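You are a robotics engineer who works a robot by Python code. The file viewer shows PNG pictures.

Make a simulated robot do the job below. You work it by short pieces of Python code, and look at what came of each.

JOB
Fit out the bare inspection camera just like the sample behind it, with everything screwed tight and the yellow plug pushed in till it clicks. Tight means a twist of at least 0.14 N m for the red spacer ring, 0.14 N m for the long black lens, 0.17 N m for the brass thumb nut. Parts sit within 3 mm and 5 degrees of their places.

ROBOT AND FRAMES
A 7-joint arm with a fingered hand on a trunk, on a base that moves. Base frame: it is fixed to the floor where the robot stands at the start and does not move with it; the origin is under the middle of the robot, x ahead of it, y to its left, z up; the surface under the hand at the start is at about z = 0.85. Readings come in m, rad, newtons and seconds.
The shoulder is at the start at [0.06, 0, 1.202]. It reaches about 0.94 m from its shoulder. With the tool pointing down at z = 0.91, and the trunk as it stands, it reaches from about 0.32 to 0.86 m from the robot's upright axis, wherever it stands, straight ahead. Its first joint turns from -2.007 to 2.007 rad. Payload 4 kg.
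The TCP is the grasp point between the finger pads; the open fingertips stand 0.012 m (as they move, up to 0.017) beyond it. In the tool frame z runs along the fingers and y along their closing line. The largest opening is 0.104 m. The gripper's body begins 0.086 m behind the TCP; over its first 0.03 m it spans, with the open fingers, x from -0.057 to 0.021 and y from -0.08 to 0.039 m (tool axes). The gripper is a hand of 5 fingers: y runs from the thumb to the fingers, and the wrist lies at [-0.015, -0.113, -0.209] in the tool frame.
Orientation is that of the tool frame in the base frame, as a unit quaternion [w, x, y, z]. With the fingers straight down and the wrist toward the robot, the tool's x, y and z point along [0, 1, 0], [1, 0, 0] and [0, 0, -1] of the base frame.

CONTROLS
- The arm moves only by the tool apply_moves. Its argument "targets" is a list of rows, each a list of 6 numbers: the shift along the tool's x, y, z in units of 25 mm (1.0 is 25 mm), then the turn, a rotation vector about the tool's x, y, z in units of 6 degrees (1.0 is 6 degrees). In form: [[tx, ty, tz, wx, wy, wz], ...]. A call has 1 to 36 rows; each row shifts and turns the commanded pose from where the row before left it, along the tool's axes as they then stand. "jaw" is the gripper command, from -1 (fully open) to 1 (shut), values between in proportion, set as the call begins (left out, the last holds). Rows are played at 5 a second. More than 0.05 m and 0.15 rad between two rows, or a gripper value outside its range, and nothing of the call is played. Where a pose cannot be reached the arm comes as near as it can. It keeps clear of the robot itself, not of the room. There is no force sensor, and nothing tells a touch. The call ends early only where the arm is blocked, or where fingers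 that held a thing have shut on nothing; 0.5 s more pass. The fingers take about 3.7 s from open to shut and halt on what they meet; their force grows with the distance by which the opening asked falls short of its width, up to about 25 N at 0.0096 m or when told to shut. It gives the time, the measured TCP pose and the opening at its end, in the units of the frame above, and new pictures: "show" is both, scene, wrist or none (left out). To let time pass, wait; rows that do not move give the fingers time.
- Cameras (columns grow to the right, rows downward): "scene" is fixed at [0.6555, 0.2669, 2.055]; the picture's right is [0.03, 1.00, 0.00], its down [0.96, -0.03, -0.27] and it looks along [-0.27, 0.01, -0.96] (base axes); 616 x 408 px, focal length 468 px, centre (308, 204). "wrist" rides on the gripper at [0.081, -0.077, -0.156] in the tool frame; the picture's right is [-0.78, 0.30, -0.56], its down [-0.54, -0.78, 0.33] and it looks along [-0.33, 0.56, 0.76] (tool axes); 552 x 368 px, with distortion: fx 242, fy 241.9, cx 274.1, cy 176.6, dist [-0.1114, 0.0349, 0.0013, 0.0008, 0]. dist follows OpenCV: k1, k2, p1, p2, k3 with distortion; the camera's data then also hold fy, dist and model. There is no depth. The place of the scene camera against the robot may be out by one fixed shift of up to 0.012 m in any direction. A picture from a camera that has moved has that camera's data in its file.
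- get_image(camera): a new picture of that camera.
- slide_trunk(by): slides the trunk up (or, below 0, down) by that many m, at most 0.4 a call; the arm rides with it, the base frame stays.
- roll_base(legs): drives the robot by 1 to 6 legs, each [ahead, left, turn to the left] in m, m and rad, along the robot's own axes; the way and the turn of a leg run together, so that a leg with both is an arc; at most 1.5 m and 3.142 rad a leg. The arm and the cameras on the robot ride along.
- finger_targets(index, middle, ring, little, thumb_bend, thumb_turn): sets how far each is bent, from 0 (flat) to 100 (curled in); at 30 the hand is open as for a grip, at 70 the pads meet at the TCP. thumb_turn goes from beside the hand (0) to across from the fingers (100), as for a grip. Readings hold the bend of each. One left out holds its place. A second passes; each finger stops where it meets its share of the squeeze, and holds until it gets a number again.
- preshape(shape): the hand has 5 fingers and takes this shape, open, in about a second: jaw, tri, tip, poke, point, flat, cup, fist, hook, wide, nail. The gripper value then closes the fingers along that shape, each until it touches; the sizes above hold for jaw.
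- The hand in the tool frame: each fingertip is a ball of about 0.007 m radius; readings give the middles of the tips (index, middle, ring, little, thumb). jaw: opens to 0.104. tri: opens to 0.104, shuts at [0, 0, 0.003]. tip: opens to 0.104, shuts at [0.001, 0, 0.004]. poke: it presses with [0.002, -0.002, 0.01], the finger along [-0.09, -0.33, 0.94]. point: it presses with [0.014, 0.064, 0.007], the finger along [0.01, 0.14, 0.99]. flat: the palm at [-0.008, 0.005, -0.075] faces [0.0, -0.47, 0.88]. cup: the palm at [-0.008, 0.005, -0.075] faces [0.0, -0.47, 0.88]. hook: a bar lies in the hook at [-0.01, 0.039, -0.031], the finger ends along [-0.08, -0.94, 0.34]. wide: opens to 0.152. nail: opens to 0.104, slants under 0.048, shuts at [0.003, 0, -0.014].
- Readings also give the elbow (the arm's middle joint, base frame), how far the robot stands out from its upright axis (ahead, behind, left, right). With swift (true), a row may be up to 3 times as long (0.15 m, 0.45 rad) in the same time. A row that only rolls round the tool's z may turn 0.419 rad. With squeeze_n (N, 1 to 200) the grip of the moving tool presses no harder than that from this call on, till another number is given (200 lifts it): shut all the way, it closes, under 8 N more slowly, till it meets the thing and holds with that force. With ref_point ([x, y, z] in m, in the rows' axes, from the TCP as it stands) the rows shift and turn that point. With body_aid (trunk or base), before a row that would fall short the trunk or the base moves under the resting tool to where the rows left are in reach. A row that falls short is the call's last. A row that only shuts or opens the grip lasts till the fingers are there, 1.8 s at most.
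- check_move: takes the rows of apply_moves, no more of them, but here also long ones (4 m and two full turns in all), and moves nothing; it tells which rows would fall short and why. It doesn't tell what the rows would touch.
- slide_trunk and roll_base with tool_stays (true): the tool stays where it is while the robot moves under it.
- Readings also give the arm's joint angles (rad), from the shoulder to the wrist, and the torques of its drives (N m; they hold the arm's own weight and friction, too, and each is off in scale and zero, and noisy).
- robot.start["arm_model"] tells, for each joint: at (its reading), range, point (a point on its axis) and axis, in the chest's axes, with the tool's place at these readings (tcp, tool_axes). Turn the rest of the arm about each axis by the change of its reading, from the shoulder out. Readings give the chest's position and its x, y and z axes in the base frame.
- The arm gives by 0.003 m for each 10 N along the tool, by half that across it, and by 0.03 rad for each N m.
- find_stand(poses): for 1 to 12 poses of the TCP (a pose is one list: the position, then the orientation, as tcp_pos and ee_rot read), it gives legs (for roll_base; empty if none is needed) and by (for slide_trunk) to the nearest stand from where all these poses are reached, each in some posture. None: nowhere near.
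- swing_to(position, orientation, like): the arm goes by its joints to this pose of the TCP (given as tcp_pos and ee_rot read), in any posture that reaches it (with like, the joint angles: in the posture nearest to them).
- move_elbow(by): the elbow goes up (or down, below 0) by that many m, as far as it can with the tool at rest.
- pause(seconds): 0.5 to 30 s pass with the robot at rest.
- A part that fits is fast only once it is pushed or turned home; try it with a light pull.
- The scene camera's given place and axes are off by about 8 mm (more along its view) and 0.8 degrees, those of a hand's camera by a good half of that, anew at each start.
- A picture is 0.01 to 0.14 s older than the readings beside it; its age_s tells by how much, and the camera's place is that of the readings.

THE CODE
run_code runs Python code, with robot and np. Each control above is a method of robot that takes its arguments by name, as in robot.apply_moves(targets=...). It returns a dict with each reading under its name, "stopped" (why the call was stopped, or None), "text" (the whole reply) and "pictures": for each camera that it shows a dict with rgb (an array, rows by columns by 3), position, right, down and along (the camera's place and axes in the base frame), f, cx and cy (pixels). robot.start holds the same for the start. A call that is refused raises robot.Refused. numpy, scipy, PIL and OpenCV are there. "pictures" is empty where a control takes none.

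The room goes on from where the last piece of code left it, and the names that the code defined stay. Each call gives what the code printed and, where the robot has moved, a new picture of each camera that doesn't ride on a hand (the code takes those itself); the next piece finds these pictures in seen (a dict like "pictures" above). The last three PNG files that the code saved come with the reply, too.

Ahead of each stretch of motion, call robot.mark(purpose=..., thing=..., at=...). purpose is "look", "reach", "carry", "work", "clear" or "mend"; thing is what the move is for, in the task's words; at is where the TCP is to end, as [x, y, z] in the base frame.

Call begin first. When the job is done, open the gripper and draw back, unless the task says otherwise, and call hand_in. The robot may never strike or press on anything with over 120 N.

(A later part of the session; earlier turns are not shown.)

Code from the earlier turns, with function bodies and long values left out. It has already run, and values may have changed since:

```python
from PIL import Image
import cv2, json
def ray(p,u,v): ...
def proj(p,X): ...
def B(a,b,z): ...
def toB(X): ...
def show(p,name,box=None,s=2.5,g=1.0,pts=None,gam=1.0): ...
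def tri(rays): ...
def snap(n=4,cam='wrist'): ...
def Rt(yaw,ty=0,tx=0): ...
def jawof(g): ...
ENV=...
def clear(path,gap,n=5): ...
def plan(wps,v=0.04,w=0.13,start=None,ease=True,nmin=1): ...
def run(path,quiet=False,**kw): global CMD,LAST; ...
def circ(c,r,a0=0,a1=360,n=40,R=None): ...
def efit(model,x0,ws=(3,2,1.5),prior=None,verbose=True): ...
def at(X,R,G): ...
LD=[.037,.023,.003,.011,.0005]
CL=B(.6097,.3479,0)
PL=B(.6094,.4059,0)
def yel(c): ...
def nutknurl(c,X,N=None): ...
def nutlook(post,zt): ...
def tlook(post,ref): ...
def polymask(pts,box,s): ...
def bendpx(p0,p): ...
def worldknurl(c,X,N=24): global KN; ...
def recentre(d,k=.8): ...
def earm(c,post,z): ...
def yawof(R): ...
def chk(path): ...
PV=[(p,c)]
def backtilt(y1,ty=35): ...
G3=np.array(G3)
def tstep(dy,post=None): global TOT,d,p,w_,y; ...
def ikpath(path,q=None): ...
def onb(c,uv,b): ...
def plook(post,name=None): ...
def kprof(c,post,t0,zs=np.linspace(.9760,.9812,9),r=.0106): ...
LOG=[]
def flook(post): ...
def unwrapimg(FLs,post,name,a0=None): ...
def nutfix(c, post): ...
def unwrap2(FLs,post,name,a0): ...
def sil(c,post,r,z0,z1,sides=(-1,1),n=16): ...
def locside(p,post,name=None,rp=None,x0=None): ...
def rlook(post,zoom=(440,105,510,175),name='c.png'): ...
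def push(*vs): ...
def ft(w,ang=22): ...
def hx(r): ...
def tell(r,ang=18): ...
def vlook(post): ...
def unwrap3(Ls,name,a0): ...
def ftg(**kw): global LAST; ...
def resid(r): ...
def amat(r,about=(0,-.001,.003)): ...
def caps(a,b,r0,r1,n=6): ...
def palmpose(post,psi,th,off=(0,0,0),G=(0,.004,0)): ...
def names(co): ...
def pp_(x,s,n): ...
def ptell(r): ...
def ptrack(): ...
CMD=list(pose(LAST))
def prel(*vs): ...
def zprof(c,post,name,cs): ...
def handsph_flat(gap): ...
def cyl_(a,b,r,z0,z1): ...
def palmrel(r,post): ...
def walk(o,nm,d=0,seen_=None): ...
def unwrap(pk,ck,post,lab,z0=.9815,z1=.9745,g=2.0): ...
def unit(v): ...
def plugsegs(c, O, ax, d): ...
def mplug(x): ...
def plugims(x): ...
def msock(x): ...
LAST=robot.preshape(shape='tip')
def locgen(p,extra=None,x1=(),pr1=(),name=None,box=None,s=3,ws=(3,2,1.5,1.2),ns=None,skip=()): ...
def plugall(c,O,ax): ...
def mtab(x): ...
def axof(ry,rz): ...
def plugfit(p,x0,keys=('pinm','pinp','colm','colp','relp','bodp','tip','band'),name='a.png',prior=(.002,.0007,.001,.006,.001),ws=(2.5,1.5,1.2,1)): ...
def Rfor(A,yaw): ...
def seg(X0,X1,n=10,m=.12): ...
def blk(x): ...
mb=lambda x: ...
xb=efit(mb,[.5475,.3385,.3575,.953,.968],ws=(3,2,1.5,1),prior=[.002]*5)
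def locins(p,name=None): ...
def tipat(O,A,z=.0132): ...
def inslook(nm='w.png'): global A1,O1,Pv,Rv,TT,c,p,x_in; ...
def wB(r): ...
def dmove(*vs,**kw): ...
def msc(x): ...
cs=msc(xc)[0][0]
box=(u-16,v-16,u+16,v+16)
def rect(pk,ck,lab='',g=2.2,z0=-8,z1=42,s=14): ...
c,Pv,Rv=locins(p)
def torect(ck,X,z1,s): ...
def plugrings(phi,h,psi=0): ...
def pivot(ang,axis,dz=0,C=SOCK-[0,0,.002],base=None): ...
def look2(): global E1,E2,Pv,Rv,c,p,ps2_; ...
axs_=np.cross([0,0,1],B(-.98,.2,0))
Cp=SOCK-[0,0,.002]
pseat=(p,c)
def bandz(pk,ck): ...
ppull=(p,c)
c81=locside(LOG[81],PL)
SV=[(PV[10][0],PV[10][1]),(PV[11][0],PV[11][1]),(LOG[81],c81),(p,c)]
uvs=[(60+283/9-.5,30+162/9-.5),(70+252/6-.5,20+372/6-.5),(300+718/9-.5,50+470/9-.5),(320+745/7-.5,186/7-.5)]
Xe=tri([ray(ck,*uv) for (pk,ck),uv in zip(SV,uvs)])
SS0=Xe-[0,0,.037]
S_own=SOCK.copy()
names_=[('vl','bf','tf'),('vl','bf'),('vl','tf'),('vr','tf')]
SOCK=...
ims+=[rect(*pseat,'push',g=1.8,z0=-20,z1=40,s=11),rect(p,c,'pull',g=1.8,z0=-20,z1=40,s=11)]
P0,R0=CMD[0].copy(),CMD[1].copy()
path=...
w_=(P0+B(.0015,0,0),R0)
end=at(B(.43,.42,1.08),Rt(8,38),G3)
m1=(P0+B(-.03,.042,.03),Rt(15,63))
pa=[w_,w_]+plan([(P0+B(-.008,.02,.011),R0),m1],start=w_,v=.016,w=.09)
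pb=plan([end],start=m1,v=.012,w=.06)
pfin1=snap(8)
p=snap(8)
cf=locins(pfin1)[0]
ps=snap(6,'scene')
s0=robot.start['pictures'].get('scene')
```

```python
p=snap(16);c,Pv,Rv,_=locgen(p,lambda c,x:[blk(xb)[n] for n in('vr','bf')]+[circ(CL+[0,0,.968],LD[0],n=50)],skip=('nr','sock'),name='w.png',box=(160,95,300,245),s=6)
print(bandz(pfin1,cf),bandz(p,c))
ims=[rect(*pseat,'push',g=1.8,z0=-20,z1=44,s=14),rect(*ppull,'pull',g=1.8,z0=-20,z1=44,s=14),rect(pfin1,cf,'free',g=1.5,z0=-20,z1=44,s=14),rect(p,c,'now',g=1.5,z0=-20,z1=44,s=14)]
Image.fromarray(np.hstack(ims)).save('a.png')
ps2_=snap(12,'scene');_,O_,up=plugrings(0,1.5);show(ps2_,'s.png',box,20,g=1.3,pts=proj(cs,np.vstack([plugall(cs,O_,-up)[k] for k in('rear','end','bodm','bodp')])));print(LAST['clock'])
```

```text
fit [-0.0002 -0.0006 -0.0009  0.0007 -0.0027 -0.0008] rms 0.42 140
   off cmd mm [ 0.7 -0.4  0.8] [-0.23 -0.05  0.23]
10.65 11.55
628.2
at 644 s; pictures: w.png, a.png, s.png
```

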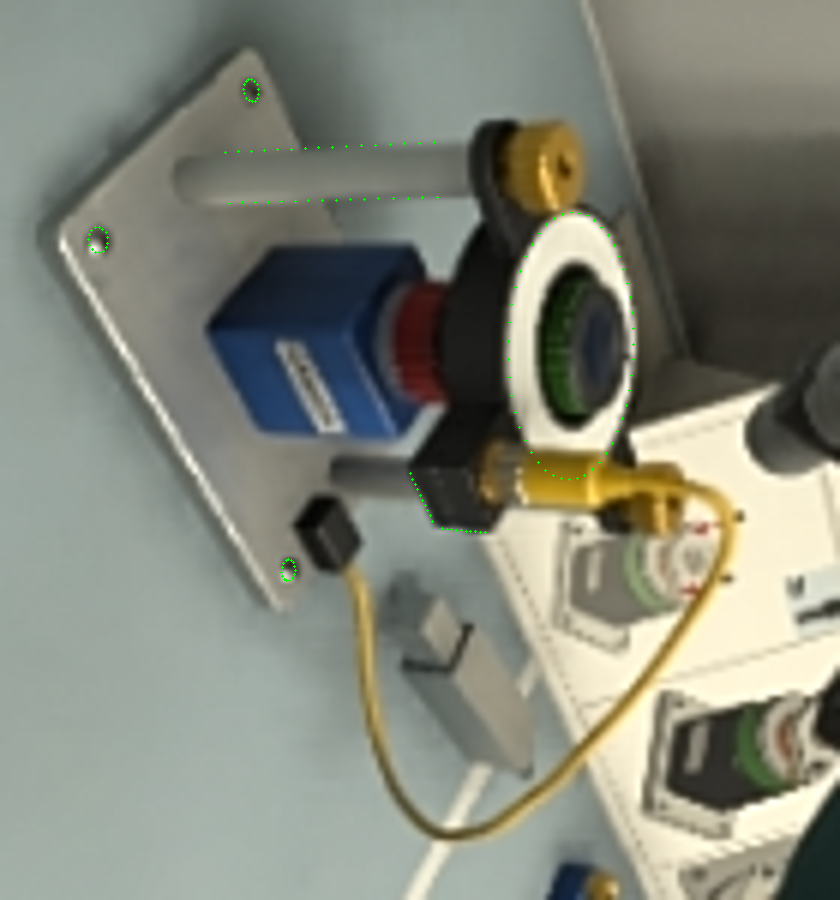

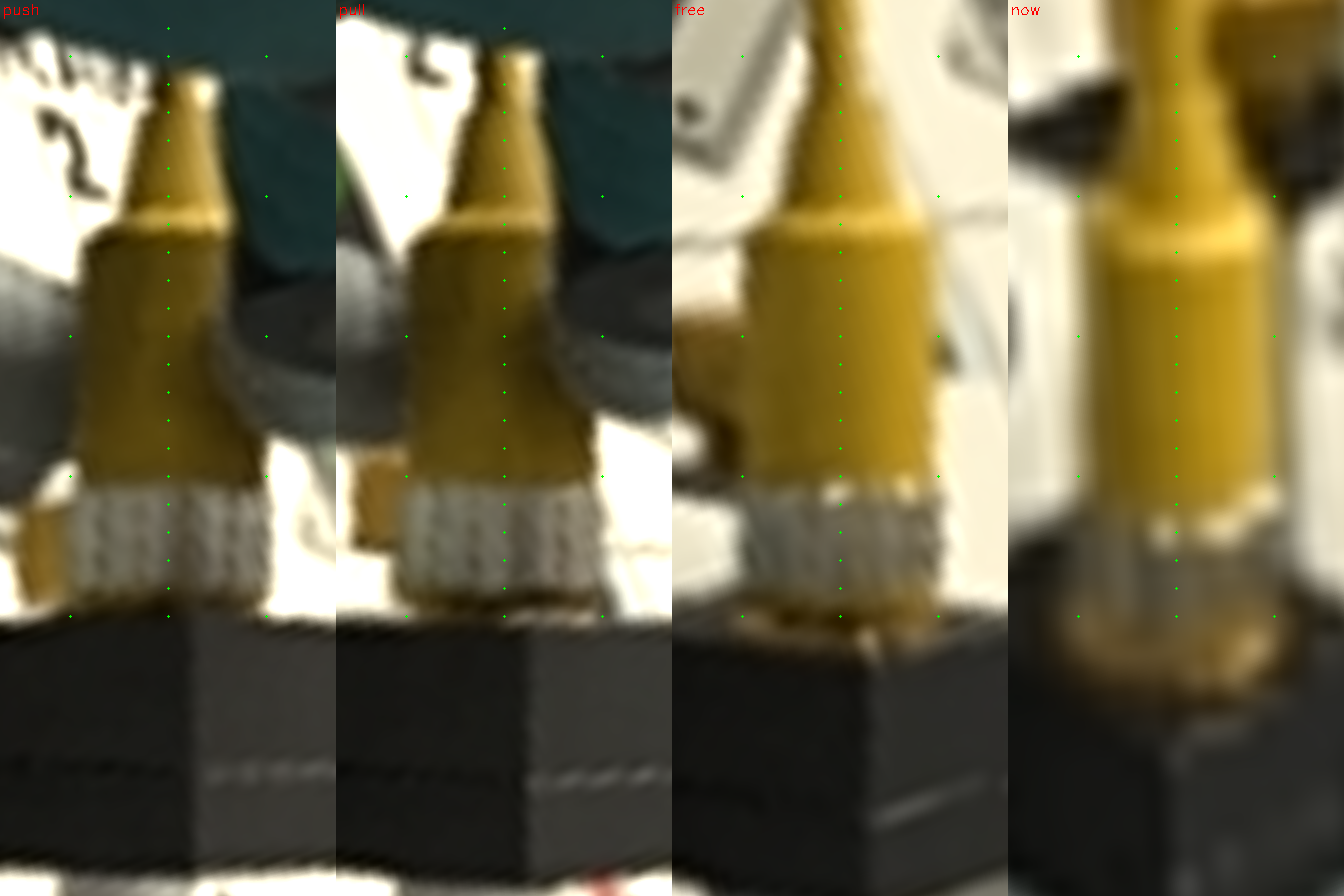

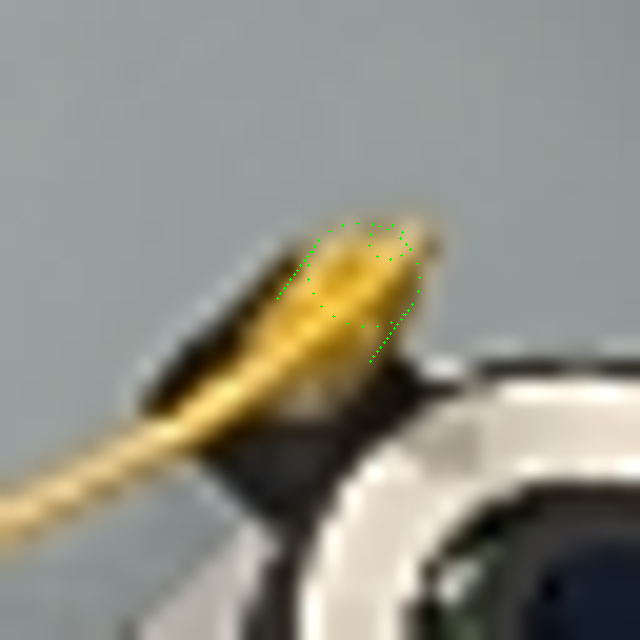

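```python
pa_=snap(8,'scene');pw2=snap(8)
def nd(a,b):
    a=cv2.GaussianBlur(np.asarray(a['rgb'],np.float32),(0,0),1);b=cv2.GaussianBlur(np.asarray(b['rgb'],np.float32),(0,0),1);b*=np.median(a/(b+1e-3),axis=(0,1));return np.clip(np.abs(a-b)*5,0,255).astype(np.uint8)
d1=nd(s0,pa_);d2=np.zeros_like(d1);dw=nd(p,pw2);d2[:dw.shape[0],:dw.shape[1]]=dw
Image.fromarray(np.hstack([d1,d2])).save('s.png')
def rect2(pk,ck,C,g):
    e1=unit((ck['position']-C)*[1,1,0]);e2=np.cross([0,0,1],e1);s=6
    W,Z=np.meshgrid(np.arange(-55,55,1/s),np.arange(25,-85,-1/s));X=C+W.reshape(-1,1)*e2/1000+Z.reshape(-1,1)*np.array([0,0,.001]);uv=proj(ck,X).astype(np.float32).reshape(*W.shape,2)
    im=np.clip(cv2.remap(np.asarray(pk['rgb'],np.float32),uv[...,0],uv[...,1],cv2.INTER_CUBIC)*g,0,255).astype(np.uint8).copy();im[30::60,::6]=(0,255,0);return im
Cm=CL+[0,0,.968];Cs_=Cm+B(.7469,.5035,1.038)-SOCK
Image.fromarray(np.hstack([rect2(*ppull,Cm,2.2),rect2(pfin1,cf,Cs_,1.8)])).save('a.png')
```

```text
at 650 s; pictures: s.png, a.png
```

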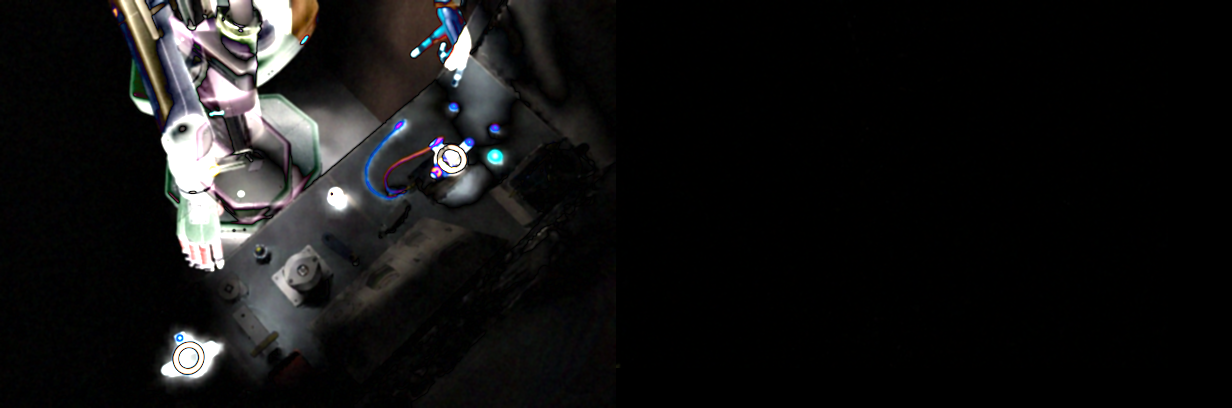

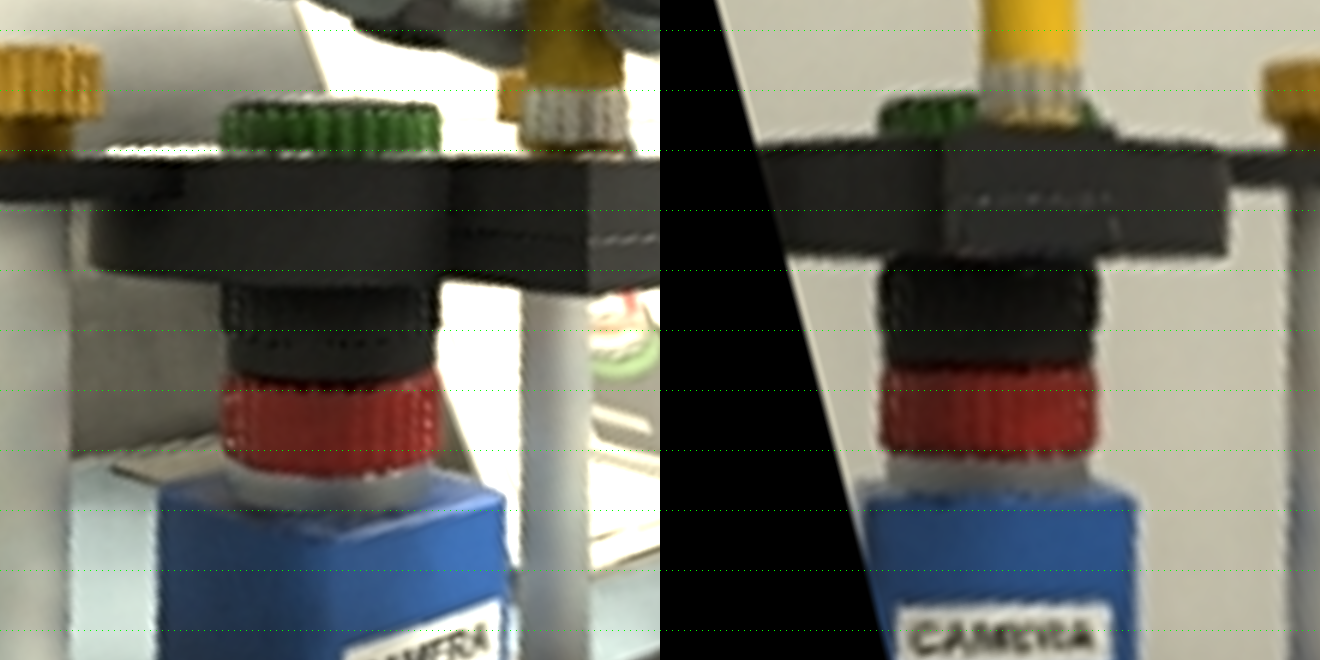

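Request:
hand_in()

```text
Handed in.
```

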